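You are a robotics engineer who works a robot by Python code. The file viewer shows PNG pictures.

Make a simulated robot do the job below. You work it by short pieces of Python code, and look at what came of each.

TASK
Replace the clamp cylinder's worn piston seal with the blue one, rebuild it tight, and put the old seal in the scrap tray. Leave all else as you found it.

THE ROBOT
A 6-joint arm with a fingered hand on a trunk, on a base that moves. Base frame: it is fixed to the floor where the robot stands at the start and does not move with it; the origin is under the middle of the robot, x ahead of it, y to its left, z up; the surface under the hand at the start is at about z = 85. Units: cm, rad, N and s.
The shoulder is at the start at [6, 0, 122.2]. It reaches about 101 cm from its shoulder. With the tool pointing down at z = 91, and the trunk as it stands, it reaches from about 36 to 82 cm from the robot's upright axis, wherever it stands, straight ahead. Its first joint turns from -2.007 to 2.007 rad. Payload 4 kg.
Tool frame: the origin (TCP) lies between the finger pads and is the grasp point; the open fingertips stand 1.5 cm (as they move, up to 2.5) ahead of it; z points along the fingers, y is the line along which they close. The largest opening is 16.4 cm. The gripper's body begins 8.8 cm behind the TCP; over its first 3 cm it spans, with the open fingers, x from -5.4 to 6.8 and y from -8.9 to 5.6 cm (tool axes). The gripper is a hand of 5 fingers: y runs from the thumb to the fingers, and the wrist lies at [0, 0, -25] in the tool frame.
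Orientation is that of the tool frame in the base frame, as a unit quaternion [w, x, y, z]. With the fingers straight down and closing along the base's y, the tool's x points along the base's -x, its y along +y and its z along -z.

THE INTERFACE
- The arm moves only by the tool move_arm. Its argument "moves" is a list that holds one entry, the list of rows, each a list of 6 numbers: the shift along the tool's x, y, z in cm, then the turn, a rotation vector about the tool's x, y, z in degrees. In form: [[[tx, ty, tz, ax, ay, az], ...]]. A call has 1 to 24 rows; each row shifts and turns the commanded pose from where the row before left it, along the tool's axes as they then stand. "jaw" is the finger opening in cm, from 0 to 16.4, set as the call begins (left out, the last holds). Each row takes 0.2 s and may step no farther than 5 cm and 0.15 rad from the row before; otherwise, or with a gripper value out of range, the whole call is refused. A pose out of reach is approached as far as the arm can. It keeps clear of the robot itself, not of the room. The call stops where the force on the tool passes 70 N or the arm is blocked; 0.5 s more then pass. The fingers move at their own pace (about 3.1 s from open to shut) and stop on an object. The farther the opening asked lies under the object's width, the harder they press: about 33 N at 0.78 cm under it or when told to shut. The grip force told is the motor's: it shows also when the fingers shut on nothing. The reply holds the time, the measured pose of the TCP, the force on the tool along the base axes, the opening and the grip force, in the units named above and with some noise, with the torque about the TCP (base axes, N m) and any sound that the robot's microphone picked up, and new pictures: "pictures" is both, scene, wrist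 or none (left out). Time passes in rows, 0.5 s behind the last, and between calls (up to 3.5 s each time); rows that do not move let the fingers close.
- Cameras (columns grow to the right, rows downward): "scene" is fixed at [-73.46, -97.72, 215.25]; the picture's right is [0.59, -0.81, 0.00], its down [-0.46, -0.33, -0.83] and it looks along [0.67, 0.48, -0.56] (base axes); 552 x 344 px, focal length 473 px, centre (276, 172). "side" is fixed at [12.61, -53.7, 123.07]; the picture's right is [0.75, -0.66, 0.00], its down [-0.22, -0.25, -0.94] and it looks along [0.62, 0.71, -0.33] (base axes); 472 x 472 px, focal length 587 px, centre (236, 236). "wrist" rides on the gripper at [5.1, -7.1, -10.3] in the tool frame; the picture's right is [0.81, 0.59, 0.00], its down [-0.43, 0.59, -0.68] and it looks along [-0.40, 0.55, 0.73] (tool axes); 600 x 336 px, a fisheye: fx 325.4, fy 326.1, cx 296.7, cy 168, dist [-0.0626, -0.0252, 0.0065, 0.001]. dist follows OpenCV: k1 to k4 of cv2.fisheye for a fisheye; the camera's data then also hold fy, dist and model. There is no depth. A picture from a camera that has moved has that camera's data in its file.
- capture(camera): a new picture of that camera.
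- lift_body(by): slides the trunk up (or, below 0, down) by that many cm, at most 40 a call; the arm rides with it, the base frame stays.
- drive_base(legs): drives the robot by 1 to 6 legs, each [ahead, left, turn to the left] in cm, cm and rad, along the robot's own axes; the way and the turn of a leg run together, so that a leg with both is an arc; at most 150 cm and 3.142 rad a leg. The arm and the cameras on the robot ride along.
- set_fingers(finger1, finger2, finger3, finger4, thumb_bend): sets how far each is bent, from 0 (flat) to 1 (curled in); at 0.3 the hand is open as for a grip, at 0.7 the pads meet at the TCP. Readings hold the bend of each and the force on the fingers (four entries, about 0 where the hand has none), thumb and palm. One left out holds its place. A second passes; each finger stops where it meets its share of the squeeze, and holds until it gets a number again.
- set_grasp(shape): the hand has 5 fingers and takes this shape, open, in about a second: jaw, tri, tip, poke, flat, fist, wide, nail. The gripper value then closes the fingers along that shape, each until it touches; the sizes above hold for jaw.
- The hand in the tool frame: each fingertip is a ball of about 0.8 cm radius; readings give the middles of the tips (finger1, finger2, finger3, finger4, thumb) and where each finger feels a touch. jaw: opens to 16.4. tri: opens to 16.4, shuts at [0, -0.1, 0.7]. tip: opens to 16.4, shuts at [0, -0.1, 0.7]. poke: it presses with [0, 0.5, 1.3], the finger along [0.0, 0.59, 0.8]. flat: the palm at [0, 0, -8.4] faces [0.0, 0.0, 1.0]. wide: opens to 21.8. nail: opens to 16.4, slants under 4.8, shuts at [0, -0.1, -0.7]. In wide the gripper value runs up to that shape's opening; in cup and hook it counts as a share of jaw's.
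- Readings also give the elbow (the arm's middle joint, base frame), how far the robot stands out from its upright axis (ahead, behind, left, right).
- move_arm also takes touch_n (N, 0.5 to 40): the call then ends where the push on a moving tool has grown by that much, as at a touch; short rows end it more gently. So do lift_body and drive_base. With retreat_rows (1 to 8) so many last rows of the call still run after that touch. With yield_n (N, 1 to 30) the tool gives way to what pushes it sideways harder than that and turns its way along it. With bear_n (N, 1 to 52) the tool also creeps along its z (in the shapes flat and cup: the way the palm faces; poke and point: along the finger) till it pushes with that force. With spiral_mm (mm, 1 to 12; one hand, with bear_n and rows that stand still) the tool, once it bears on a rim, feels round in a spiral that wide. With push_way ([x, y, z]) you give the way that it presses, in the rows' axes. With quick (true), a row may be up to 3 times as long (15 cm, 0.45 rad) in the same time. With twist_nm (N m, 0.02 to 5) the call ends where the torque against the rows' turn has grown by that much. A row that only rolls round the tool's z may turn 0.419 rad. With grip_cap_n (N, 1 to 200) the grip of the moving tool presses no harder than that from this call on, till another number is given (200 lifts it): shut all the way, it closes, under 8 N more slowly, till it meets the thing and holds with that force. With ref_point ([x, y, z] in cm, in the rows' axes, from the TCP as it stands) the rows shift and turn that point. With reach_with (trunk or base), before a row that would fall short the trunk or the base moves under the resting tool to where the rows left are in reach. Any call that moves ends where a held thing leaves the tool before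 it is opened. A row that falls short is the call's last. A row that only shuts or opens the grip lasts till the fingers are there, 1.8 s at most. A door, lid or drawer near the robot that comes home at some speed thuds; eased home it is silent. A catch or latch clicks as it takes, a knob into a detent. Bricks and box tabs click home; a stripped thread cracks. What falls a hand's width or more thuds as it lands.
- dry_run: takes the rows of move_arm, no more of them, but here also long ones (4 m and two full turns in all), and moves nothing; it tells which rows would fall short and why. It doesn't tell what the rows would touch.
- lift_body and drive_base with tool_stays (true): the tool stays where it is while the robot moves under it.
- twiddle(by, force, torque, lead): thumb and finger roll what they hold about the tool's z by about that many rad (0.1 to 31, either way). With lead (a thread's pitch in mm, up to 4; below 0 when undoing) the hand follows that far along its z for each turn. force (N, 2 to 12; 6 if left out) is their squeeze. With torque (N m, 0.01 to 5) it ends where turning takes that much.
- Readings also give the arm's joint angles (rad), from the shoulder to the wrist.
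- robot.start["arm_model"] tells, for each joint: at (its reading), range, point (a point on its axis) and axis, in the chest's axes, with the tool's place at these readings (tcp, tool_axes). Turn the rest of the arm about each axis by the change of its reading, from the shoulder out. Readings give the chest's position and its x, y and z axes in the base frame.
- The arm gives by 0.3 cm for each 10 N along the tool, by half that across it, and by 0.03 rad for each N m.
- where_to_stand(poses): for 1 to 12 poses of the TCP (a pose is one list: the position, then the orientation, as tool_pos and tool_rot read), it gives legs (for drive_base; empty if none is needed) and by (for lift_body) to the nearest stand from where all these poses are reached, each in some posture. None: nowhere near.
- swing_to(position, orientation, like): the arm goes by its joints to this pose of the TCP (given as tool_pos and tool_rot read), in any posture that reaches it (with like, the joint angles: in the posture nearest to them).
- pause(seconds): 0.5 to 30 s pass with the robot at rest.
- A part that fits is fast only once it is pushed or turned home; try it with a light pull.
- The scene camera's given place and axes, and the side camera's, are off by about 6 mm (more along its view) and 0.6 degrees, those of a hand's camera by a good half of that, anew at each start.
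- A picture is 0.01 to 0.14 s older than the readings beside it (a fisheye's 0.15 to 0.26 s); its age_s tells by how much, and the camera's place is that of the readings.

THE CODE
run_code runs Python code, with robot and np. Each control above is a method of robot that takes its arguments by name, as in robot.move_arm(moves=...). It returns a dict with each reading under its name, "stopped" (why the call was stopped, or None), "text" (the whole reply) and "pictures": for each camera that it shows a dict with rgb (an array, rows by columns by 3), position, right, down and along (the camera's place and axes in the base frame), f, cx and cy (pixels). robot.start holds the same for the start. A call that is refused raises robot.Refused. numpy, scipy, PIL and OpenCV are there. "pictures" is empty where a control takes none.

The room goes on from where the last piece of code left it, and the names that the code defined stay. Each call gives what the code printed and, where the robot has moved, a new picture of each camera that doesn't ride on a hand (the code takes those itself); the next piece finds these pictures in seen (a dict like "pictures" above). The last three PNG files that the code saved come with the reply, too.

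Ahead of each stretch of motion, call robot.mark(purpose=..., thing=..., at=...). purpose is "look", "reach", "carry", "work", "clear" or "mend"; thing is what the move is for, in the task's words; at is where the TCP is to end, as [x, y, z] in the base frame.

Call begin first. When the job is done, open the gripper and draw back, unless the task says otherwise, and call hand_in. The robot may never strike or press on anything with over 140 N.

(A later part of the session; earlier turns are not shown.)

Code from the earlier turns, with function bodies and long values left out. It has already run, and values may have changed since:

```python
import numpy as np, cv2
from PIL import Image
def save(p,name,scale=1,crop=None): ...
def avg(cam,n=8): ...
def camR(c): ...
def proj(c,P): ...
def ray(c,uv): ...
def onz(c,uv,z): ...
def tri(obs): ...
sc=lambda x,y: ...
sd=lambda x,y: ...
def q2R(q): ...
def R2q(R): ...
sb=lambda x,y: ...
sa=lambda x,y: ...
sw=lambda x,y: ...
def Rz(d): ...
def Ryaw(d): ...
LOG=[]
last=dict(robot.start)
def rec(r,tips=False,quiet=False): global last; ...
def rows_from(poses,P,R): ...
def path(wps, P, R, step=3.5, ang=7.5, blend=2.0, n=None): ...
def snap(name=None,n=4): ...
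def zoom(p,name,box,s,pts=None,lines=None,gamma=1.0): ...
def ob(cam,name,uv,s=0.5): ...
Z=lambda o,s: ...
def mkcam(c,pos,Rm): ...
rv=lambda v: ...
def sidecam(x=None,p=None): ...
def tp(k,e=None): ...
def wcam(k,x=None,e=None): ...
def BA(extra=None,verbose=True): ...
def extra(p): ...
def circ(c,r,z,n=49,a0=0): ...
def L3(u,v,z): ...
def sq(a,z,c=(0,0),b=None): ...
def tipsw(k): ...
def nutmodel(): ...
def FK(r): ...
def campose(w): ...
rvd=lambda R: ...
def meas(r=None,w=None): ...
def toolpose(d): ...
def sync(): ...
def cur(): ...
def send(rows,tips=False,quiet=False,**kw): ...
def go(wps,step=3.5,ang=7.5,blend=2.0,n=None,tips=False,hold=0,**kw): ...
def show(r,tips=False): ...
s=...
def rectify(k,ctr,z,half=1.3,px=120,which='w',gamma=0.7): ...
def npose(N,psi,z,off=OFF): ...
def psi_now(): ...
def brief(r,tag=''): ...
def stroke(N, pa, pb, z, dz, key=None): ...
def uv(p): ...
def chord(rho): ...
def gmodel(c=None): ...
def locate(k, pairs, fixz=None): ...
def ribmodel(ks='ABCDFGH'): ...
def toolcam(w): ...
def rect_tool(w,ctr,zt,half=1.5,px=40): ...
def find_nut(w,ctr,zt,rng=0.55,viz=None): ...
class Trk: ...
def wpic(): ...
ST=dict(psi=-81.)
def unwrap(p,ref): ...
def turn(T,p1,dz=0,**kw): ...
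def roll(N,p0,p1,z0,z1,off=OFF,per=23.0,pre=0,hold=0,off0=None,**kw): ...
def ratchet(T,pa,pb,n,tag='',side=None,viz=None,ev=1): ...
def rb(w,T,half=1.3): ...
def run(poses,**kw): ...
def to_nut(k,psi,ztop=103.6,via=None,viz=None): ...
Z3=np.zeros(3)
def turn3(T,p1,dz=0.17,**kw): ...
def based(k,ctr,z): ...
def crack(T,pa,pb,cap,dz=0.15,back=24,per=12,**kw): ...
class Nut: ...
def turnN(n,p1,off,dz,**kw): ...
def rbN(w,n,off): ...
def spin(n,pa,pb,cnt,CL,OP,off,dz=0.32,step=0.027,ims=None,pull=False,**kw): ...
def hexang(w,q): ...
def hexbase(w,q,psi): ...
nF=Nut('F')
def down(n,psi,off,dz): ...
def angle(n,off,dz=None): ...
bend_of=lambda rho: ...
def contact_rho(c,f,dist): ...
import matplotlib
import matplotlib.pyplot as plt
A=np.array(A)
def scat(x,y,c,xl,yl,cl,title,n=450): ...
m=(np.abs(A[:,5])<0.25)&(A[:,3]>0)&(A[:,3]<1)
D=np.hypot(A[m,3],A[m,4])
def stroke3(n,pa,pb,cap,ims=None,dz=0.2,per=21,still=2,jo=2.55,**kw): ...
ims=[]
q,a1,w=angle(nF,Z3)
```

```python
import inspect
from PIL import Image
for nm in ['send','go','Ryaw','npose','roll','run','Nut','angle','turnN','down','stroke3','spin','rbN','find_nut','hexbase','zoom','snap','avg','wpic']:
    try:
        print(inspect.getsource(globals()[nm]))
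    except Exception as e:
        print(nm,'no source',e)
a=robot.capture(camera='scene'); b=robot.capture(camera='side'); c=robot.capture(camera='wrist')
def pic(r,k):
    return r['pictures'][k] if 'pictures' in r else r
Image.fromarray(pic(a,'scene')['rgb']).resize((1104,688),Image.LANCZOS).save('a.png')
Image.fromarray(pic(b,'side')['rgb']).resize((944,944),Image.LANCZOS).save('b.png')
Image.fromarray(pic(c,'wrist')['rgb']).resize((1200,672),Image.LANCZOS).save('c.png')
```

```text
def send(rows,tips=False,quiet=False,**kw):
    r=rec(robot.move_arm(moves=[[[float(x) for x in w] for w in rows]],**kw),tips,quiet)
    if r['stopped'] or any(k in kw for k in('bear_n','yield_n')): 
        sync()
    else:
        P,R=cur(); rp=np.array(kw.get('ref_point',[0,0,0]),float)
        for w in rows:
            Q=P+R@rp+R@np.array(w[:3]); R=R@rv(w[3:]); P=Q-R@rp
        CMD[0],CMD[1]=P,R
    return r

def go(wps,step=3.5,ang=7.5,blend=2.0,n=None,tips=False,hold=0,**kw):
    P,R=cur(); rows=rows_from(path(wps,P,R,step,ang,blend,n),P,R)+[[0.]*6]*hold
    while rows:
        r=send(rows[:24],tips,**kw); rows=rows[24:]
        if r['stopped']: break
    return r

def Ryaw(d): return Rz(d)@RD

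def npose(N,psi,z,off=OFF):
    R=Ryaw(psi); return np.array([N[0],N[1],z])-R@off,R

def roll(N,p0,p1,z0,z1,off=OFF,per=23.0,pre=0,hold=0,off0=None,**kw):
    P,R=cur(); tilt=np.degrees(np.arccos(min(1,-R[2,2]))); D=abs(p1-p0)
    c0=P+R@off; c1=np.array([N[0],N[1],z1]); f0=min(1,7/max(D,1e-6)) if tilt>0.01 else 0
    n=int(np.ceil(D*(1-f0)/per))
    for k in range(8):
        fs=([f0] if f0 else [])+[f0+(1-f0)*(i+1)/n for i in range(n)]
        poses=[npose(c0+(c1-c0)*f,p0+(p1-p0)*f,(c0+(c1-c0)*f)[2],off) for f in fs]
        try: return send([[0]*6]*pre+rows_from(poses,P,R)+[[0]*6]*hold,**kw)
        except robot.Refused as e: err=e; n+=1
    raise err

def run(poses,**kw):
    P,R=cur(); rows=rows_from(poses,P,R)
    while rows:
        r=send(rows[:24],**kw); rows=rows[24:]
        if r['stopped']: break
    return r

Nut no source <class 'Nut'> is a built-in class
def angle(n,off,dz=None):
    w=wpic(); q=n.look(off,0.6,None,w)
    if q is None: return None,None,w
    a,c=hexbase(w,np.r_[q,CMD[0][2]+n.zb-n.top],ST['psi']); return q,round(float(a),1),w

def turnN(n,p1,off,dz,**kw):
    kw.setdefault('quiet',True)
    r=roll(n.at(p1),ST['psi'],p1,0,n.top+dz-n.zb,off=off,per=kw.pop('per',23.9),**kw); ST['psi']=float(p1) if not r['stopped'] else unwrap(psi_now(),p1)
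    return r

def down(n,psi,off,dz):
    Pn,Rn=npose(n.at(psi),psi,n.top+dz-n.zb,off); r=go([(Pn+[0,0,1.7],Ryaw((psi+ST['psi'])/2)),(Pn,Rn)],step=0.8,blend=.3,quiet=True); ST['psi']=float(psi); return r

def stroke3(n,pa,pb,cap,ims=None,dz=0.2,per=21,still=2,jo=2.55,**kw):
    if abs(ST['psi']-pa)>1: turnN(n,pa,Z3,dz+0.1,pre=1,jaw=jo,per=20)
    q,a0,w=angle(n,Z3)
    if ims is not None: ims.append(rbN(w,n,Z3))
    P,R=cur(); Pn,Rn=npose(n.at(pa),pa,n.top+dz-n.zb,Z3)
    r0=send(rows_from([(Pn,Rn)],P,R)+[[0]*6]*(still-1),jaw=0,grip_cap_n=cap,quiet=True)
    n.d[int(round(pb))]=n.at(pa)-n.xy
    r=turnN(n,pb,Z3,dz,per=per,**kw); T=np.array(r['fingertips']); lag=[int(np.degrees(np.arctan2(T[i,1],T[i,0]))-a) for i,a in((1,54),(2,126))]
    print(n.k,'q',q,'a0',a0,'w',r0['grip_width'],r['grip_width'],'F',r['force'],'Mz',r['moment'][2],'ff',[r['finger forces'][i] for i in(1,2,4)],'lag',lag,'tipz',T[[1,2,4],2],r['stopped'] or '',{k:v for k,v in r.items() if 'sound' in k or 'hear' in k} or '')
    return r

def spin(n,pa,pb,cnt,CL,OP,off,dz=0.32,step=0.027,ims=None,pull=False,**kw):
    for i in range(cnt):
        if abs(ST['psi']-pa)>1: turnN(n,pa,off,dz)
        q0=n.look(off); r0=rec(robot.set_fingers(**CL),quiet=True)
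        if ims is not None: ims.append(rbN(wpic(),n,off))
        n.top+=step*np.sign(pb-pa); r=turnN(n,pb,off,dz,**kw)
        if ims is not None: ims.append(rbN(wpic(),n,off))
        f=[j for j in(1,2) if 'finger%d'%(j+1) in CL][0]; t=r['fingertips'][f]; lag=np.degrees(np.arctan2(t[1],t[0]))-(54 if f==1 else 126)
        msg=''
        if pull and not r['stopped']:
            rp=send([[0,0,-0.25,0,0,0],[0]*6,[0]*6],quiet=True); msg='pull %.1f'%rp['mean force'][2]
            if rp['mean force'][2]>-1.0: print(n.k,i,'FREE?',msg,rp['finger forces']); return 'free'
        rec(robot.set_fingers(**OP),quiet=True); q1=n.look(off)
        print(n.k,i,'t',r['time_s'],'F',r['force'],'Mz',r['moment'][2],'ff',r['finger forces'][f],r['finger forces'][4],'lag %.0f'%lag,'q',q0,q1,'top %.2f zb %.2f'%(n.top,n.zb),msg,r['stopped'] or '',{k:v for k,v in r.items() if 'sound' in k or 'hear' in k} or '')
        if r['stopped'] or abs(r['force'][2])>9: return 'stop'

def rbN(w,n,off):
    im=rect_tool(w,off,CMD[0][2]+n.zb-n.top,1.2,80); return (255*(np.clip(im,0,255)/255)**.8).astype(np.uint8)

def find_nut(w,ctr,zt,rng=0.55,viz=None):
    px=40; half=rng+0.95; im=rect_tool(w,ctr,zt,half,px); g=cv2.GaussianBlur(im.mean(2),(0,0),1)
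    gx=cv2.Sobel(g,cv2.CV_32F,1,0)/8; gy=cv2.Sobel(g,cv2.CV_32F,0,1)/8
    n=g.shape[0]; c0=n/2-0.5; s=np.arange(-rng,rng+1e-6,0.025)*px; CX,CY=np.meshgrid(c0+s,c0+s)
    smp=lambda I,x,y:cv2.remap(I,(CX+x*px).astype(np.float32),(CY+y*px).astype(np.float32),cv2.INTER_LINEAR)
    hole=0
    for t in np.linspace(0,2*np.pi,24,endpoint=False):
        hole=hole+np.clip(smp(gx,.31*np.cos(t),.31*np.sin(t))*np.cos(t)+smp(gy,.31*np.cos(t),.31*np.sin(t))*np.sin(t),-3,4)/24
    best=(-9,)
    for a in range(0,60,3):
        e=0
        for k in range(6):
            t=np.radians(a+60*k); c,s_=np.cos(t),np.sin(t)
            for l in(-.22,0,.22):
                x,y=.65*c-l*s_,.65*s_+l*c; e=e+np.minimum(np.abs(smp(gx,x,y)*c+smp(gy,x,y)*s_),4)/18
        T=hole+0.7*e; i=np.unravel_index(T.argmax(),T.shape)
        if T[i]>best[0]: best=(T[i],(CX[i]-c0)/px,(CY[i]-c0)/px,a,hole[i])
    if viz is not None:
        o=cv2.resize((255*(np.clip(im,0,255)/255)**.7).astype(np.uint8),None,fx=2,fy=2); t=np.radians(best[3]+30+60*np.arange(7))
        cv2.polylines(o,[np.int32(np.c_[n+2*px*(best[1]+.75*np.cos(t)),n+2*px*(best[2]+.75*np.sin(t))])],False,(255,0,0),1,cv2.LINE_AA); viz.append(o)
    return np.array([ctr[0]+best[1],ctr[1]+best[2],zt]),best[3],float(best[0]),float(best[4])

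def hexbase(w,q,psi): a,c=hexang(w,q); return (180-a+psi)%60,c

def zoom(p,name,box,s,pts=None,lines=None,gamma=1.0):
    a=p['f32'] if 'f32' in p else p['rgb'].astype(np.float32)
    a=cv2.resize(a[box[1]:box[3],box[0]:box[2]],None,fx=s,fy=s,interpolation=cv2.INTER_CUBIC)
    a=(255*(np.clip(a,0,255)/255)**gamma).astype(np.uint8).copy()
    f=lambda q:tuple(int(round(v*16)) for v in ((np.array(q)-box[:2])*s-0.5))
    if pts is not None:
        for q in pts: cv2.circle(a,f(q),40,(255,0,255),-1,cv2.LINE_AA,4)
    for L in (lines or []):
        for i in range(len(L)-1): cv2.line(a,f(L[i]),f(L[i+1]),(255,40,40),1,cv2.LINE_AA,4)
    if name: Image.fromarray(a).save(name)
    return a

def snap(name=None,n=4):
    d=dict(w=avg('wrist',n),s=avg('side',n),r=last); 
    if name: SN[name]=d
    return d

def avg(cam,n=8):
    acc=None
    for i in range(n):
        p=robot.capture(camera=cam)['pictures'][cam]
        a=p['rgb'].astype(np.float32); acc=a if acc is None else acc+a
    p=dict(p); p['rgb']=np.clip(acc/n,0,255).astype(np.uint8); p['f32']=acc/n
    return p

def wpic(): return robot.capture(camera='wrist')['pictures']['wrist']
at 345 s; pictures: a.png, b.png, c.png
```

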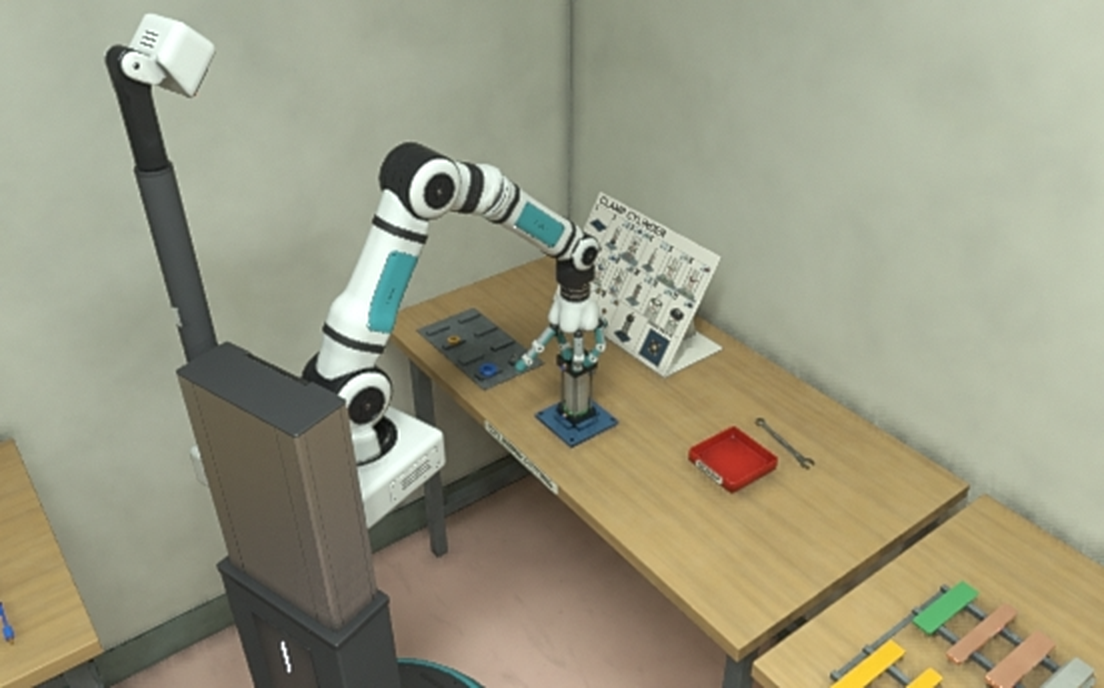

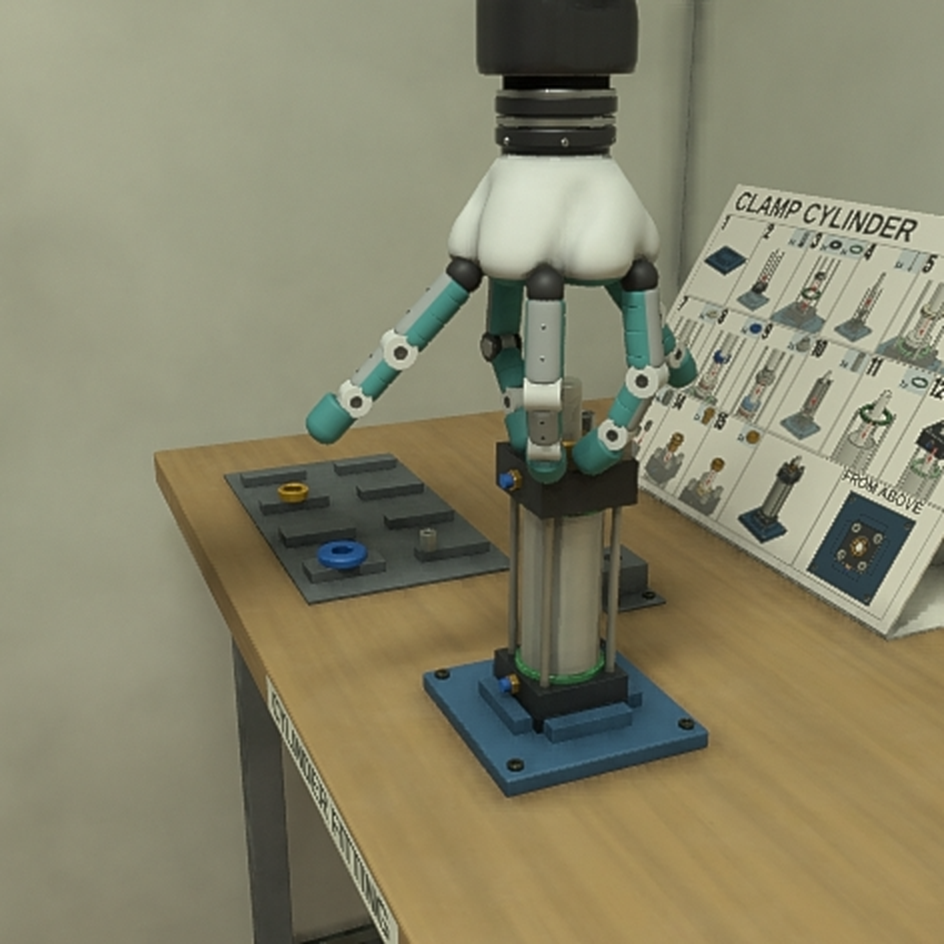

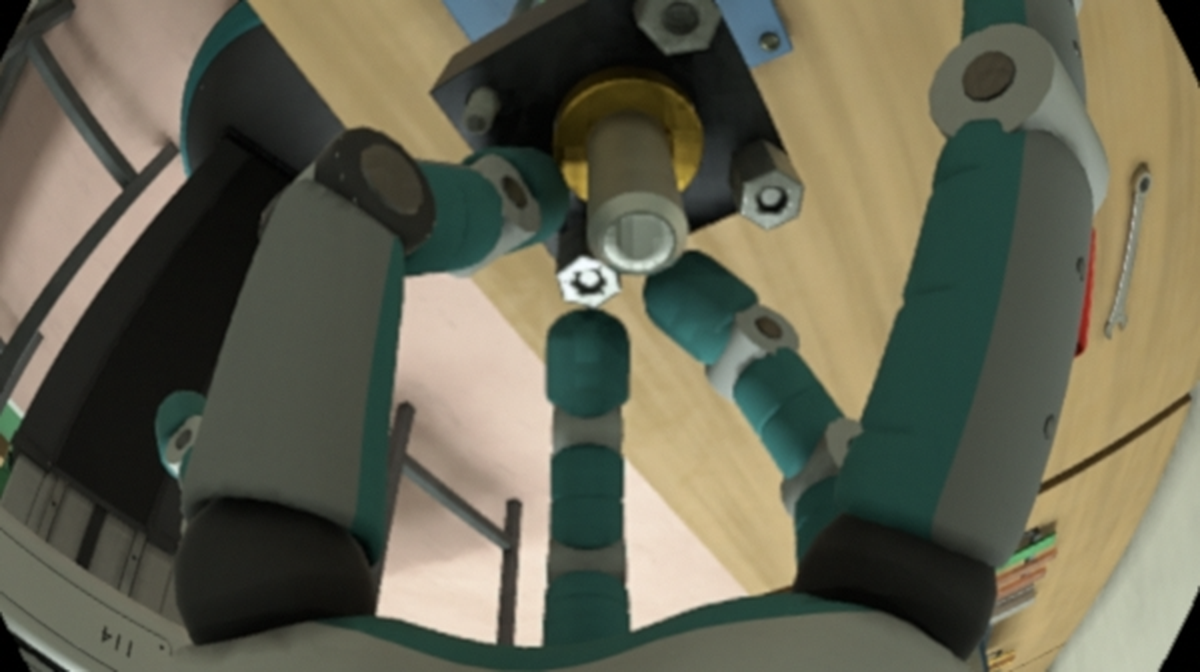

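```python
print(len(LOG)); print(last['text'])
for i,r in enumerate(LOG):
    if r['time_s']>255:
        T=np.array(r['fingertips'])
        print(i,r['time_s'],'psi %.0f'%((np.degrees(2*np.arctan2(r['tool_rot'][2],r['tool_rot'][1]))-180+273)%360-273),'w',r['grip_width'],'F',r['force'],'Mz',r['moment'][2],'ff',r['finger forces'],'f2',T[1],'f3',T[2],'th',T[4])
```

```text
-113 w 0.0 F [-1.3, -3.7, 5.4] Mz -0.13 ff [0.0, 0.0, 0.0, 0.0, 7.4, 0.0] f2 [-0.39  0.93  0.6 ] f3 [ 1.58 -1.27 -0.62] th [ 0.    0.64 -0.14]
172 262.6 psi -127 w 2.49 F [-0.2, -0.7, -0.4] Mz 0.0 ff [0.0, 0.1, 0.0, 0.1, 0.1, 0.0] f2 [1.24 1.67 0.71] f3 [-1.25  1.76  0.71] th [-0.01 -2.1   0.7 ]
173 263.1 psi -150 w 2.31 F [-0.2, 0.0, -0.9] Mz -0.02 ff [0.0, 0.0, 0.0, 0.0, 0.0, 0.0] f2 [1.15 1.58 0.72] f3 [-1.19  1.61  0.73] th [ 0.   -2.06  0.61]
174 265.0 psi -150 w 0.96 F [1.8, -1.8, 0.8] Mz 0.0 ff [0.0, 5.5, 5.6, 0.1, 6.4, 0.1] f2 [0.77 1.01 0.7 ] f3 [-0.85  1.03  0.7 ] th [-0.01 -1.1   0.62]
175 266.5 psi -112 w 0.83 F [-0.8, -2.1, 0.0] Mz -0.04 ff [0.0, 8.6, 5.3, 0.0, 9.5, 0.0] f2 [0.43 1.08 0.64] f3 [-0.7   0.79  0.58] th [-0.01 -1.1   0.62]
176 268.6 psi -127 w 2.58 F [-0.1, -0.2, 0.5] Mz 0.05 ff [0.0, 0.0, 0.0, 0.0, 0.0, 0.0] f2 [1.24 1.77 0.6 ] f3 [-1.26  1.68  0.68] th [ 0.02 -2.19  0.68]
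177 269.3 psi -127 w 2.58 F [-0.5, 0.7, 0.2] Mz -0.01 ff [0.0, 0.0, 0.1, 0.0, 0.1, 0.0] f2 [1.24 1.77 0.6 ] f3 [-1.26  1.68  0.68] th [ 0.02 -2.19  0.68]
178 270.5 psi -127 w 10.65 F [-0.1, -0.2, -0.7] Mz -0.03 ff [0.0, 0.0, 0.0, 0.0, 0.0, 0.1] f2 [1.17 1.48 0.67] f3 [-3.35  4.6   1.27] th [ 0.02 -1.64  0.71]
179 273.0 psi -127 w 10.73 F [0.0, -0.4, -0.8] Mz -0.01 ff [0.0, 0.1, 0.0, 0.1, 0.0, 0.1] f2 [1.17 1.48 0.67] f3 [-6.76  9.35 -0.77] th [ 0.02 -1.64  0.71]
180 274.4 psi -219 w 10.73 F [0.1, -0.1, -0.1] Mz 0.02 ff [0.1, 0.4, 0.0, 0.1, 0.0, 0.0] f2 [1.13 1.42 0.69] f3 [-6.76  9.35 -0.77] th [ 0.02 -1.64  0.71]
181 275.4 psi -219 w 10.79 F [0.4, -2.1, -0.2] Mz -0.02 ff [0.0, 5.7, 0.0, 0.0, 4.0, 0.0] f2 [0.68 1.24 0.55] f3 [-6.76  9.35 -0.77] th [-0.02 -1.26  0.6 ]
182 276.2 psi -190 w 10.8 F [-1.2, 0.0, 0.7] Mz -0.06 ff [0.0, 5.0, 0.1, 0.0, 4.4, 0.0] f2 [0.52 1.26 0.49] f3 [-6.76  9.35 -0.77] th [-0.02 -1.26  0.6 ]
183 277.2 psi -120 w 10.8 F [-0.9, -1.2, 0.3] Mz -0.05 ff [0.0, 5.1, 0.0, 0.0, 6.5, 0.0] f2 [0.09 1.13 0.44] f3 [-6.76  9.35 -0.77] th [-0.06 -1.07  0.62]
184 278.5 psi -121 w 10.73 F [-0.9, 0.6, -0.1] Mz -0.04 ff [0.0, 0.0, 0.1, 0.1, 0.1, 0.0] f2 [0.97 1.49 0.6 ] f3 [-6.76  9.35 -0.77] th [ 0.02 -1.57  0.7 ]
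185 279.1 psi -121 w 10.63 F [0.1, -0.8, -0.3] Mz 0.0 ff [0.0, 0.0, 0.1, 0.0, 0.1, 0.0] f2 [0.96 1.49 0.72] f3 [-6.76  9.35 -0.77] th [ 0.02 -1.57  0.7 ]
186 280.6 psi -219 w 10.55 F [-0.1, 0.5, 0.3] Mz 0.01 ff [0.0, 0.0, 0.0, 0.0, 0.0, 0.0] f2 [0.96 1.49 0.72] f3 [-6.76  9.35 -0.77] th [ 0.02 -1.57  0.7 ]
187 281.7 psi -219 w 10.69 F [2.4, 0.0, -0.2] Mz -0.02 ff [0.1, 11.7, 0.0, 0.0, 12.7, 0.1] f2 [0.68 1.27 0.44] f3 [-6.76  9.35 -0.77] th [-0.01 -0.98  0.68]
188 282.9 psi -164 w 10.66 F [2.7, 0.9, 2.5] Mz -0.03 ff [0.0, 0.3, 0.1, 0.0, 0.1, 0.0] f2 [ 0.05 -0.12 -0.38] f3 [-6.76  9.35 -0.77] th [ 0.1  -1.23  0.64]
189 284.4 psi -164 w 10.58 F [0.9, 1.0, 2.6] Mz -0.03 ff [0.1, 0.1, 0.0, 0.0, 0.0, 0.0] f2 [1.03 1.4  0.61] f3 [-6.76  9.35 -0.77] th [-0.02 -1.65  0.73]
190 286.3 psi -164 w 10.58 F [0.5, 0.4, 0.9] Mz 0.02 ff [0.1, 0.1, 0.1, 0.0, 0.0, 0.0] f2 [1.16 1.43 0.57] f3 [-6.76  9.35 -0.77] th [ 0.   -1.63  0.82]
191 288.1 psi -164 w 10.57 F [0.0, 0.2, -0.6] Mz 0.01 ff [0.0, 0.1, 0.0, 0.0, 0.0, 0.0] f2 [1.16 1.43 0.57] f3 [-6.76  9.35 -0.77] th [ 0.04 -1.62  0.67]
192 290.4 psi -185 w 2.68 F [-0.1, -0.3, 0.1] Mz 0.0 ff [0.0, 0.1, 0.1, 0.0, 0.1, 0.0] f2 [1.27 1.67 0.62] f3 [-1.35  1.99  0.72] th [ 0.   -2.08  0.71]
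193 291.7 psi -185 w 9.92 F [0.2, 0.1, 0.3] Mz -0.01 ff [0.0, 0.0, 0.0, 0.0, 0.0, 0.1] f2 [1.12 1.51 0.61] f3 [-1.16  1.48  0.52] th [-0.02 -1.78  0.62]
194 294.7 psi -185 w 9.92 F [-0.8, 1.2, -0.8] Mz 0.03 ff [0.1, 0.0, 0.0, 0.0, 0.0, 0.1] f2 [1.12 1.51 0.61] f3 [-1.16  1.48  0.52] th [-0.08 -1.9   0.63]
195 296.0 psi -192 w 9.92 F [-0.1, -0.1, 0.0] Mz -0.03 ff [0.1, 0.0, 0.0, 0.0, 0.0, 0.0] f2 [1.12 1.51 0.61] f3 [-1.16  1.48  0.52] th [-0.08 -1.9   0.63]
196 296.4 psi -192 w 9.92 F [-0.1, 0.0, -0.3] Mz 0.0 ff [0.0, 0.0, 0.0, 0.0, 0.1, 0.0] f2 [1.12 1.51 0.61] f3 [-1.16  1.48  0.52] th [-0.08 -1.9   0.63]
197 297.7 psi -192 w 10.1 F [-3.2, 0.5, 2.9] Mz -0.02 ff [0.0, 6.6, 6.3, 4.3, 9.6, 0.1] f2 [0.8  1.14 0.89] f3 [-0.92  1.31  0.93] th [-0.02 -0.89  0.68]
198 298.7 psi -166 w 10.1 F [1.6, 1.3, 2.5] Mz -0.12 ff [0.0, 7.6, 6.3, 5.4, 12.1, 0.0] f2 [0.5  1.3  0.79] f3 [-1.04  1.26  0.91] th [-0.05 -0.76  0.68]
199 300.2 psi -140 w 10.08 F [-1.8, -3.1, 2.9] Mz 0.01 ff [0.0, 3.7, 2.7, 3.1, 2.8, 0.1] f2 [0.38 0.85 0.7 ] f3 [-0.66  0.63  0.7 ] th [-0.02 -1.15  0.93]
200 301.5 psi -140 w 9.93 F [0.3, -2.3, 1.6] Mz -0.02 ff [0.0, 4.4, 0.0, 0.0, 0.0, 0.0] f2 [0.75 1.18 0.72] f3 [-1.16  1.28  0.79] th [ 0.02 -2.11  0.78]
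201 302.5 psi -185 w 9.95 F [-4.5, -0.4, 3.9] Mz 0.1 ff [0.0, 0.1, 0.1, 0.0, 0.3, 0.0] f2 [1.   1.45 0.69] f3 [-1.07  1.43  0.67] th [-0.01 -1.91  0.87]
202 304.1 psi -185 w 10.02 F [-0.9, 0.7, 4.2] Mz -0.04 ff [0.1, 6.7, 6.2, 5.9, 8.5, 0.0] f2 [0.8  0.97 0.88] f3 [-0.7   1.01  0.8 ] th [-0.05 -1.33  0.63]
203 305.5 psi -153 w 9.98 F [1.1, -1.8, 1.7] Mz 0.0 ff [0.1, 0.1, 0.1, 2.5, 0.6, 0.0] f2 [0.48 0.89 0.72] f3 [-0.31  0.56  0.59] th [ 0.03 -1.62  0.88]
204 307.1 psi -153 w 9.93 F [0.3, -1.8, 1.3] Mz -0.04 ff [0.1, 2.8, 0.0, 0.0, 0.1, 0.0] f2 [0.82 1.21 0.78] f3 [-1.09  1.56  0.64] th [ 0.   -1.67  0.63]
205 309.1 psi -183 w 2.74 F [0.2, 0.7, -0.5] Mz -0.03 ff [0.0, 0.0, 0.0, 0.1, 0.0, 0.0] f2 [1.28 1.88 0.71] f3 [-1.27  1.68  0.74] th [-0.04 -2.22  0.66]
206 315.7 psi -151 w 1.18 F [-1.1, -0.1, -0.4] Mz 0.01 ff [0.0, 0.3, 0.7, 0.0, 0.5, 0.0] f2 [0.73 1.04 0.61] f3 [-1.04  1.07  0.7 ] th [ 0.   -1.33  0.58]
207 317.4 psi -170 w 2.7 F [0.2, 0.1, 0.5] Mz 0.02 ff [0.0, 0.0, 0.0, 0.0, 0.0, 0.1] f2 [1.34 1.82 0.71] f3 [-1.34  1.62  0.76] th [-0.02 -2.18  0.67]
208 318.2 psi -190 w 2.64 F [0.2, -0.7, 0.4] Mz 0.01 ff [0.0, 0.0, 0.0, 0.0, 0.1, 0.0] f2 [1.33 1.65 0.72] f3 [-1.34  1.62  0.76] th [ 0.01 -2.1   0.73]
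209 325.4 psi -144 w 0.7 F [-0.7, 0.3, -0.2] Mz -0.02 ff [0.1, 0.7, 0.1, 0.0, 0.3, 0.1] f2 [0.72 0.82 0.62] f3 [-1.04  1.05  0.77] th [-0.05 -0.99  0.6 ]
210 327.2 psi -170 w 2.6 F [0.1, 0.2, 0.8] Mz -0.02 ff [0.0, 0.1, 0.0, 0.0, 0.0, 0.1] f2 [1.39 1.88 0.66] f3 [-1.33  1.79  0.66] th [-0.01 -2.15  0.77]
211 327.9 psi -176 w 2.6 F [-0.1, 0.1, -0.9] Mz 0.0 ff [0.0, 0.0, 0.1, 0.0, 0.0, 0.0] f2 [1.32 1.73 0.71] f3 [-1.33  1.79  0.66] th [-0.01 -2.15  0.77]
212 329.2 psi -176 w 9.8 F [0.4, 0.4, 0.3] Mz -0.01 ff [0.1, 0.1, 0.1, 0.0, 0.1, 0.0] f2 [0.9  1.09 0.68] f3 [-0.99  1.34  0.67] th [-0.02 -2.22  0.73]
213 332.2 psi -176 w 9.8 F [-0.6, -0.2, -0.3] Mz -0.01 ff [0.0, 0.0, 0.0, 0.1, 0.1, 0.1] f2 [0.9  1.09 0.68] f3 [-0.99  1.34  0.67] th [-0.02 -2.22  0.73]
214 332.7 psi -183 w 9.8 F [0.0, 1.5, 0.6] Mz 0.02 ff [0.1, 0.0, 0.0, 0.1, 0.0, 0.0] f2 [0.9  1.09 0.68] f3 [-0.99  1.34  0.67] th [-0.02 -2.22  0.73]
215 334.0 psi -183 w 9.89 F [-1.5, -3.0, 1.1] Mz 0.05 ff [0.0, 9.8, 8.3, 6.0, 9.3, 0.1] f2 [0.5  0.23 0.18] f3 [-0.16  0.55  0.21] th [ 0.   -1.41  0.57]
216 335.1 psi -141 w 9.85 F [-0.5, -3.2, 4.5] Mz -0.05 ff [0.0, 0.0, 0.0, 6.3, 11.0, 0.1] f2 [0.35 0.12 0.12] f3 [-0.3   0.36  0.22] th [ 0.02 -1.74  0.56]
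217 336.4 psi -141 w 9.77 F [-0.6, 0.4, -0.5] Mz 0.01 ff [0.0, 0.0, 0.0, 0.1, 0.0, 0.0] f2 [0.78 0.96 0.74] f3 [-1.12  1.36  0.69] th [ 0.01 -2.29  0.58]
218 338.3 psi -165 w 2.6 F [-0.8, -0.8, 0.1] Mz 0.0 ff [0.0, 0.0, 0.0, 0.0, 0.1, 0.1] f2 [1.28 1.66 0.63] f3 [-1.22  1.64  0.71] th [ 0.06 -2.12  0.55]
219 339.5 psi -195 w 2.6 F [-0.7, 0.3, 1.3] Mz 0.0 ff [0.0, 0.0, 0.0, 0.0, 0.0, 0.1] f2 [1.28 1.66 0.63] f3 [-1.22  1.64  0.71] th [ 0.06 -2.12  0.55]
220 340.4 psi -195 w 0.66 F [-0.7, -0.4, -0.5] Mz 0.01 ff [0.0, 0.5, 0.4, 0.1, 0.4, 0.0] f2 [0.73 1.07 0.83] f3 [-0.7   1.    0.66] th [-0.04 -1.21  0.66]
221 341.5 psi -135 w 0.57 F [-2.9, -1.6, 2.7] Mz -0.07 ff [0.1, 7.7, 6.7, 0.1, 9.8, 0.1] f2 [0.49 0.95 0.61] f3 [-0.52  0.42  0.5 ] th [-0.04 -0.88  0.59]
222 344.6 psi -193 w 2.56 F [-0.4, -0.5, 0.7] Mz -0.03 ff [0.0, 0.0, 0.0, 0.0, 0.0, 0.0] f2 [1.15 1.71 0.73] f3 [-1.2   1.67  0.61] th [ 0.04 -1.99  0.7 ]
at 345 s; pictures: none, as the robot has not moved
```

```python
def pl(i):
    r=LOG[i];T=np.array(r['fingertips'])
    print(i,r['time_s'],'psi %.0f'%((np.degrees(2*np.arctan2(r['tool_rot'][2],r['tool_rot'][1]))-180+273)%360-273),np.round(r['tool_pos'],1),'F',r['force'],'Mz',r['moment'][2],'ff',[r['finger forces'][k] for k in(1,2,4)],T[1],T[2],T[4])
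for i in range(len(LOG)):
    r=LOG[i]
    if max(r['finger forces'])>3 and r['time_s']<263 and r['tool_pos'][2]>103: pl(i)
```

```text
5.1, 5.3] [0.49 0.91 0.75] [-0.94  0.49  0.62] [ 0.06 -0.88  0.61]
10 23.1 psi -22 [ 56.7  -7.2 103.9] F [-0.5, 0.1, 2.0] Mz -0.03 ff [7.9, 7.4, 9.6] [0.73 0.6  0.81] [-0.97  0.45  0.79] [-0.08 -0.6   0.51]
12 27.2 psi -22 [ 56.8  -7.  103.8] F [-0.9, 0.6, -0.8] Mz -0.02 ff [4.6, 6.8, 9.4] [0.42 0.6  0.64] [-0.45  0.86  0.68] [ 0.04 -0.73  0.61]
14 31.6 psi -22 [ 56.7  -7.2 103.7] F [-3.2, 1.5, 1.4] Mz 0.02 ff [4.4, 5.9, 8.7] [0.45 0.47 0.61] [-0.44  1.12  0.6 ] [-0.09 -0.69  0.67]
20 40.3 psi -125 [ 56.8  -7.3 103.9] F [-1.7, 0.6, 2.0] Mz 0.0 ff [2.1, 0.0, 4.0] [0.78 1.21 0.77] [-6.74  9.25 -0.83] [-0.08 -1.21  0.7 ]
21 41.5 psi -37 [ 57.2  -7.3 104. ] F [-0.2, 0.4, 3.3] Mz -0.04 ff [2.9, 0.1, 4.0] [0.77 1.16 0.82] [-6.74  9.25 -0.83] [-0.08 -1.21  0.7 ]
33 57.8 psi -37 [ 57.   -7.4 104.5] F [-1.3, -3.6, 12.2] Mz 0.01 ff [1.3, 0.0, 12.6] [0.9  1.21 0.98] [-6.74  9.25 -0.83] [ 0.04 -0.59  0.53]
36 61.5 psi -127 [ 56.6  -7.5 104.1] F [-2.5, 1.3, 2.8] Mz 0.01 ff [2.7, 0.0, 5.3] [0.88 1.29 0.82] [-6.74  9.25 -0.83] [-0.11 -1.15  0.7 ]
37 62.7 psi -37 [ 57.   -7.3 104. ] F [1.1, -2.7, 2.7] Mz -0.02 ff [3.0, 0.1, 4.6] [0.73 1.4  0.95] [-6.74  9.25 -0.83] [ 0.03 -1.03  0.71]
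40 66.3 psi -127 [ 56.5  -7.3 104. ] F [-2.6, 1.2, 3.3] Mz 0.0 ff [3.1, 0.0, 5.4] [0.94 1.42 0.88] [-6.74  9.25 -0.83] [ 0.05 -0.96  0.81]
41 67.6 psi -36 [ 57.   -7.4 103.9] F [0.0, -2.5, -0.5] Mz -0.03 ff [4.7, 0.0, 6.4] [0.95 1.55 1.02] [-6.74  9.25 -0.83] [ 0.04 -0.28  0.29]
44 71.3 psi -127 [ 56.5  -7.3 104.1] F [-2.2, 0.8, 2.1] Mz 0.01 ff [2.6, 0.1, 5.1] [0.95 1.46 0.84] [-6.74  9.25 -0.83] [ 0.05 -1.16  0.8 ]
45 72.6 psi -37 [ 56.9  -7.4 104.1] F [-1.8, -2.3, 0.5] Mz 0.05 ff [1.6, 0.0, 4.1] [0.96 1.31 0.93] [-6.74  9.25 -0.83] [ 0.02 -1.04  0.75]
48 76.2 psi -122 [ 56.6  -7.3 104.1] F [-2.1, 1.8, 0.9] Mz -0.02 ff [8.9, 0.1, 11.0] [0.89 1.49 0.6 ] [-6.74  9.25 -0.83] [ 0.11 -0.67  0.63]
49 77.5 psi -44 [ 56.9  -7.3 104. ] F [1.3, -2.6, 0.8] Mz 0.01 ff [8.1, 0.0, 10.1] [0.71 1.58 0.56] [-6.74  9.25 -0.83] [ 0.   -0.67  0.49]
50 78.4 psi -44 [ 56.7  -7.4 104.2] F [1.2, -3.0, -3.5] Mz 0.0 ff [7.8, 0.1, 9.6] [0.71 1.58 0.56] [-6.74  9.25 -0.83] [-0.08 -0.69  0.63]
56 91.8 psi -36 [ 58.6 -10.3 104.2] F [-2.8, -1.7, 21.6] Mz -0.02 ff [6.2, 0.0, 23.3] [1.39 1.7  1.1 ] [-6.74  9.25 -0.83] [ 0.   -0.96  0.57]
57 92.7 psi -36 [ 58.7 -10.1 104.3] F [-1.7, -0.4, 7.7] Mz 0.04 ff [2.1, 0.0, 10.2] [1.35 1.63 1.  ] [-6.74  9.25 -0.83] [-0.02 -1.12  0.66]
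85 134.0 psi -81 [ 56.7  -7.1 104.2] F [-2.9, 0.4, 1.3] Mz 0.06 ff [3.7, 0.1, 6.7] [0.76 1.16 0.74] [-6.66  9.16 -0.84] [ 0.   -0.79  0.79]
89 139.4 psi -132 [ 56.4  -7.4 104.3] F [-1.4, 1.2, 2.1] Mz 0.05 ff [8.3, 0.0, 7.9] [1.   1.56 0.95] [-6.66  9.16 -0.84] [-0.01 -0.62  0.62]
90 141.2 psi -31 [ 57.1  -7.2 104. ] F [1.1, -2.0, 0.1] Mz 0.0 ff [4.9, 0.1, 6.9] [0.66 1.73 0.93] [-6.66  9.16 -0.84] [-0.03 -0.43  0.49]
91 142.1 psi -31 [ 57.1  -7.2 104.2] F [0.7, -3.2, -2.2] Mz -0.01 ff [4.3, 0.1, 6.2] [0.67 1.82 0.93] [-6.66  9.16 -0.84] [ 0.03 -0.47  0.42]
92 143.0 psi -31 [ 57.   -7.6 104.2] F [1.0, -1.7, 2.0] Mz -0.04 ff [4.0, 0.0, 5.9] [0.7  1.66 0.95] [-6.66  9.16 -0.84] [ 0.01 -0.64  0.58]
96 147.4 psi -127 [ 56.6  -7.4 104.2] F [-1.6, 1.4, 0.1] Mz -0.03 ff [7.1, 0.0, 9.2] [0.91 1.45 0.67] [-6.66  9.16 -0.84] [ 0.03 -0.96  0.65]
97 148.7 psi -33 [ 57.3  -7.2 104.1] F [0.7, -3.1, 0.5] Mz 0.02 ff [7.1, 0.0, 9.0] [0.78 1.52 0.7 ] [-6.66  9.16 -0.84] [ 0.06 -0.86  0.57]
100 152.1 psi -127 [ 56.6  -7.5 104.1] F [-0.9, 1.9, -0.4] Mz 0.03 ff [5.8, 0.0, 7.4] [0.75 1.24 0.55] [-6.66  9.16 -0.84] [-0.05 -1.15  0.66]
101 153.2 psi -33 [ 57.1  -7.3 104.1] F [-0.9, -2.3, 0.0] Mz -0.01 ff [5.6, 0.0, 7.6] [0.47 1.31 0.58] [-6.66  9.16 -0.84] [ 0.02 -1.07  0.61]
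104 156.8 psi -127 [ 56.7  -7.4 104.1] F [-1.5, 1.3, 0.7] Mz 0.01 ff [5.4, 0.0, 8.0] [0.74 1.3  0.68] [-6.66  9.16 -0.84] [ 0.03 -1.16  0.74]
105 158.1 psi -33 [ 57.2  -7.3 104.2] F [-0.7, -2.5, -1.0] Mz 0.0 ff [6.5, 0.0, 8.2] [0.35 1.39 0.59] [-6.66  9.16 -0.84] [ 0.08 -1.1   0.75]
108 161.6 psi -129 [ 56.7  -7.3 104. ] F [0.8, 0.8, 0.3] Mz -0.01 ff [6.2, 0.0, 5.7] [0.8  1.33 0.72] [-6.66  9.16 -0.84] [-0.03 -1.14  0.69]
109 163.0 psi -29 [ 57.2  -7.2 104.2] F [1.4, -2.1, -0.6] Mz 0.0 ff [4.6, 0.1, 5.2] [0.45 1.29 0.55] [-6.66  9.16 -0.84] [-0.01 -1.1   0.59]
112 167.0 psi -129 [ 56.5  -7.4 104. ] F [0.2, 0.2, 0.2] Mz 0.01 ff [6.2, 0.0, 5.8] [0.64 1.23 0.63] [-6.66  9.16 -0.84] [-0.03 -1.16  0.52]
113 168.5 psi -29 [ 57.2  -7.3 104.1] F [2.5, 0.6, 0.5] Mz -0.05 ff [5.7, 0.0, 4.2] [0.38 1.39 0.5 ] [-6.66  9.16 -0.84] [-0.08 -1.14  0.5 ]
116 172.0 psi -129 [ 56.7  -7.6 104.2] F [0.1, 0.3, 0.1] Mz 0.01 ff [6.0, 0.1, 6.2] [0.68 1.14 0.67] [-6.66  9.16 -0.84] [ 0.03 -1.18  0.68]
117 173.6 psi -29 [ 57.2  -7.3 104.2] F [-1.3, 0.4, -0.9] Mz 0.01 ff [6.5, 0.0, 6.3] [0.63 1.21 0.56] [-6.66  9.16 -0.84] [-0.02 -1.14  0.7 ]
120 177.1 psi -129 [ 56.6  -7.4 104. ] F [-1.1, 1.2, -0.1] Mz 0.0 ff [5.5, 0.1, 7.4] [0.69 1.27 0.57] [-6.66  9.16 -0.84] [-0.06 -1.17  0.76]
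121 178.5 psi -29 [ 57.1  -7.4 104.2] F [0.7, -2.0, -0.3] Mz 0.01 ff [5.9, 0.0, 6.9] [0.41 1.46 0.62] [-6.66  9.16 -0.84] [-0.01 -1.08  0.59]
124 182.3 psi -129 [ 56.6  -7.4 104.1] F [0.8, 0.7, -0.4] Mz -0.03 ff [5.3, 0.0, 5.1] [0.63 1.25 0.58] [-6.66  9.16 -0.84] [-0.06 -1.2   0.58]
125 183.7 psi -29 [ 57.2  -7.3 104.1] F [-0.2, 1.9, 0.1] Mz -0.02 ff [5.5, 0.1, 5.0] [0.56 1.24 0.57] [-6.66  9.16 -0.84] [-0.06 -1.2   0.58]
128 187.4 psi -129 [ 56.5  -7.4 104. ] F [1.4, 0.7, -0.2] Mz 0.01 ff [6.5, 0.0, 5.3] [0.8  1.19 0.54] [-6.66  9.16 -0.84] [-0.01 -1.17  0.58]
129 188.8 psi -29 [ 57.1  -7.3 104.1] F [0.5, 0.6, -0.4] Mz 0.02 ff [6.4, 0.0, 5.6] [0.59 1.24 0.58] [-6.66  9.16 -0.84] [-0.01 -1.07  0.59]
132 192.8 psi -129 [ 56.6  -7.4 104.3] F [1.9, 1.3, -0.4] Mz 0.02 ff [6.4, 0.1, 5.5] [0.67 1.28 0.56] [-6.66  9.16 -0.84] [ 0.01 -1.15  0.71]
133 194.2 psi -29 [ 57.1  -7.3 104.2] F [-0.3, 0.0, 0.2] Mz 0.01 ff [6.2, 0.0, 6.2] [0.67 1.28 0.56] [-6.66  9.16 -0.84] [-0.01 -1.1   0.72]
136 197.9 psi -131 [ 56.5  -7.5 104.1] F [2.0, 0.2, -0.1] Mz -0.05 ff [7.5, 0.1, 6.2] [0.71 1.07 0.61] [-6.66  9.16 -0.84] [-0.01 -1.19  0.46]
137 199.3 psi -27 [ 57.1  -7.2 104.2] F [0.4, 0.6, -0.4] Mz 0.01 ff [5.6, 0.1, 5.3] [0.67 1.   0.5 ] [-6.66  9.16 -0.84] [ 0.07 -1.04  0.38]
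140 203.3 psi -131 [ 56.5  -7.5 104.2] F [0.8, 1.3, 0.9] Mz 0.05 ff [6.6, 0.0, 6.7] [0.72 1.3  0.53] [-6.66  9.16 -0.84] [-0.01 -1.12  0.61]
141 204.7 psi -27 [ 57.2  -7.3 104.2] F [-0.3, -0.1, -0.3] Mz 0.02 ff [6.5, 0.0, 6.5] [0.72 1.3  0.53] [-6.66  9.16 -0.84] [ 0.01 -1.09  0.49]
144 208.3 psi -131 [ 56.4  -7.6 104.1] F [1.1, -0.6, 0.3] Mz -0.04 ff [8.8, 0.0, 6.7] [0.57 1.15 0.63] [-6.66  9.16 -0.84] [ 0.05 -1.18  0.6 ]
145 209.8 psi -27 [ 57.2  -7.3 104.1] F [2.4, 0.7, -0.5] Mz 0.01 ff [8.3, 0.1, 7.1] [0.7  1.1  0.43] [-6.66  9.16 -0.84] [-0.03 -1.12  0.48]
146 210.7 psi -27 [ 57.2  -7.3 104.5] F [0.7, -0.1, 0.4] Mz 0.03 ff [8.2, 0.0, 7.4] [0.7  1.1  0.43] [-6.66  9.16 -0.84] [-0.03 -1.12  0.48]
154 226.7 psi -219 [ 60.5  -8.1 103.7] F [1.3, -2.6, -0.1] Mz 0.0 ff [6.0, 0.0, 3.2] [0.8  1.08 0.51] [-6.66  9.16 -0.84] [ 0.   -1.16  0.57]
155 228.4 psi -128 [ 60.6  -8.6 103.8] F [0.6, -2.7, 0.6] Mz 0.01 ff [3.5, 0.1, 0.7] [-0.09  0.77  0.12] [-6.66  9.16 -0.84] [-0.02 -1.31  0.83]
159 234.6 psi -157 [ 60.8  -8.3 103.6] F [-1.8, -3.0, -0.5] Mz -0.03 ff [3.9, 3.6, 5.3] [0.59 1.04 0.65] [-0.51  0.67  0.68] [ 0.01 -0.7   0.63]
160 237.2 psi -114 [ 61.   -8.4 104.1] F [-2.0, -0.6, -1.2] Mz -0.04 ff [7.3, 0.0, 16.1] [0.16 0.99 0.47] [-0.5   0.25  0.41] [-0.04 -0.54  0.66]
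166 251.1 psi -155 [ 60.9  -8.4 103.9] F [-0.7, -0.7, 0.3] Mz 0.01 ff [6.8, 4.9, 9.0] [0.81 1.11 0.72] [-0.74  0.96  0.65] [-0.05 -1.19  0.54]
167 252.7 psi -103 [ 60.8  -8.3 103.8] F [-1.7, -1.5, 0.4] Mz -0.07 ff [10.2, 10.0, 13.6] [0.74 1.17 0.69] [-1.03  0.83  0.6 ] [-0.04 -1.09  0.63]
171 259.6 psi -113 [ 60.8  -8.3 103.9] F [-1.3, -3.7, 5.4] Mz -0.13 ff [0.0, 0.0, 7.4] [-0.39  0.93  0.6 ] [ 1.58 -1.27 -0.62] [ 0.    0.64 -0.14]
at 345 s; pictures: none, as the robot has not moved
```

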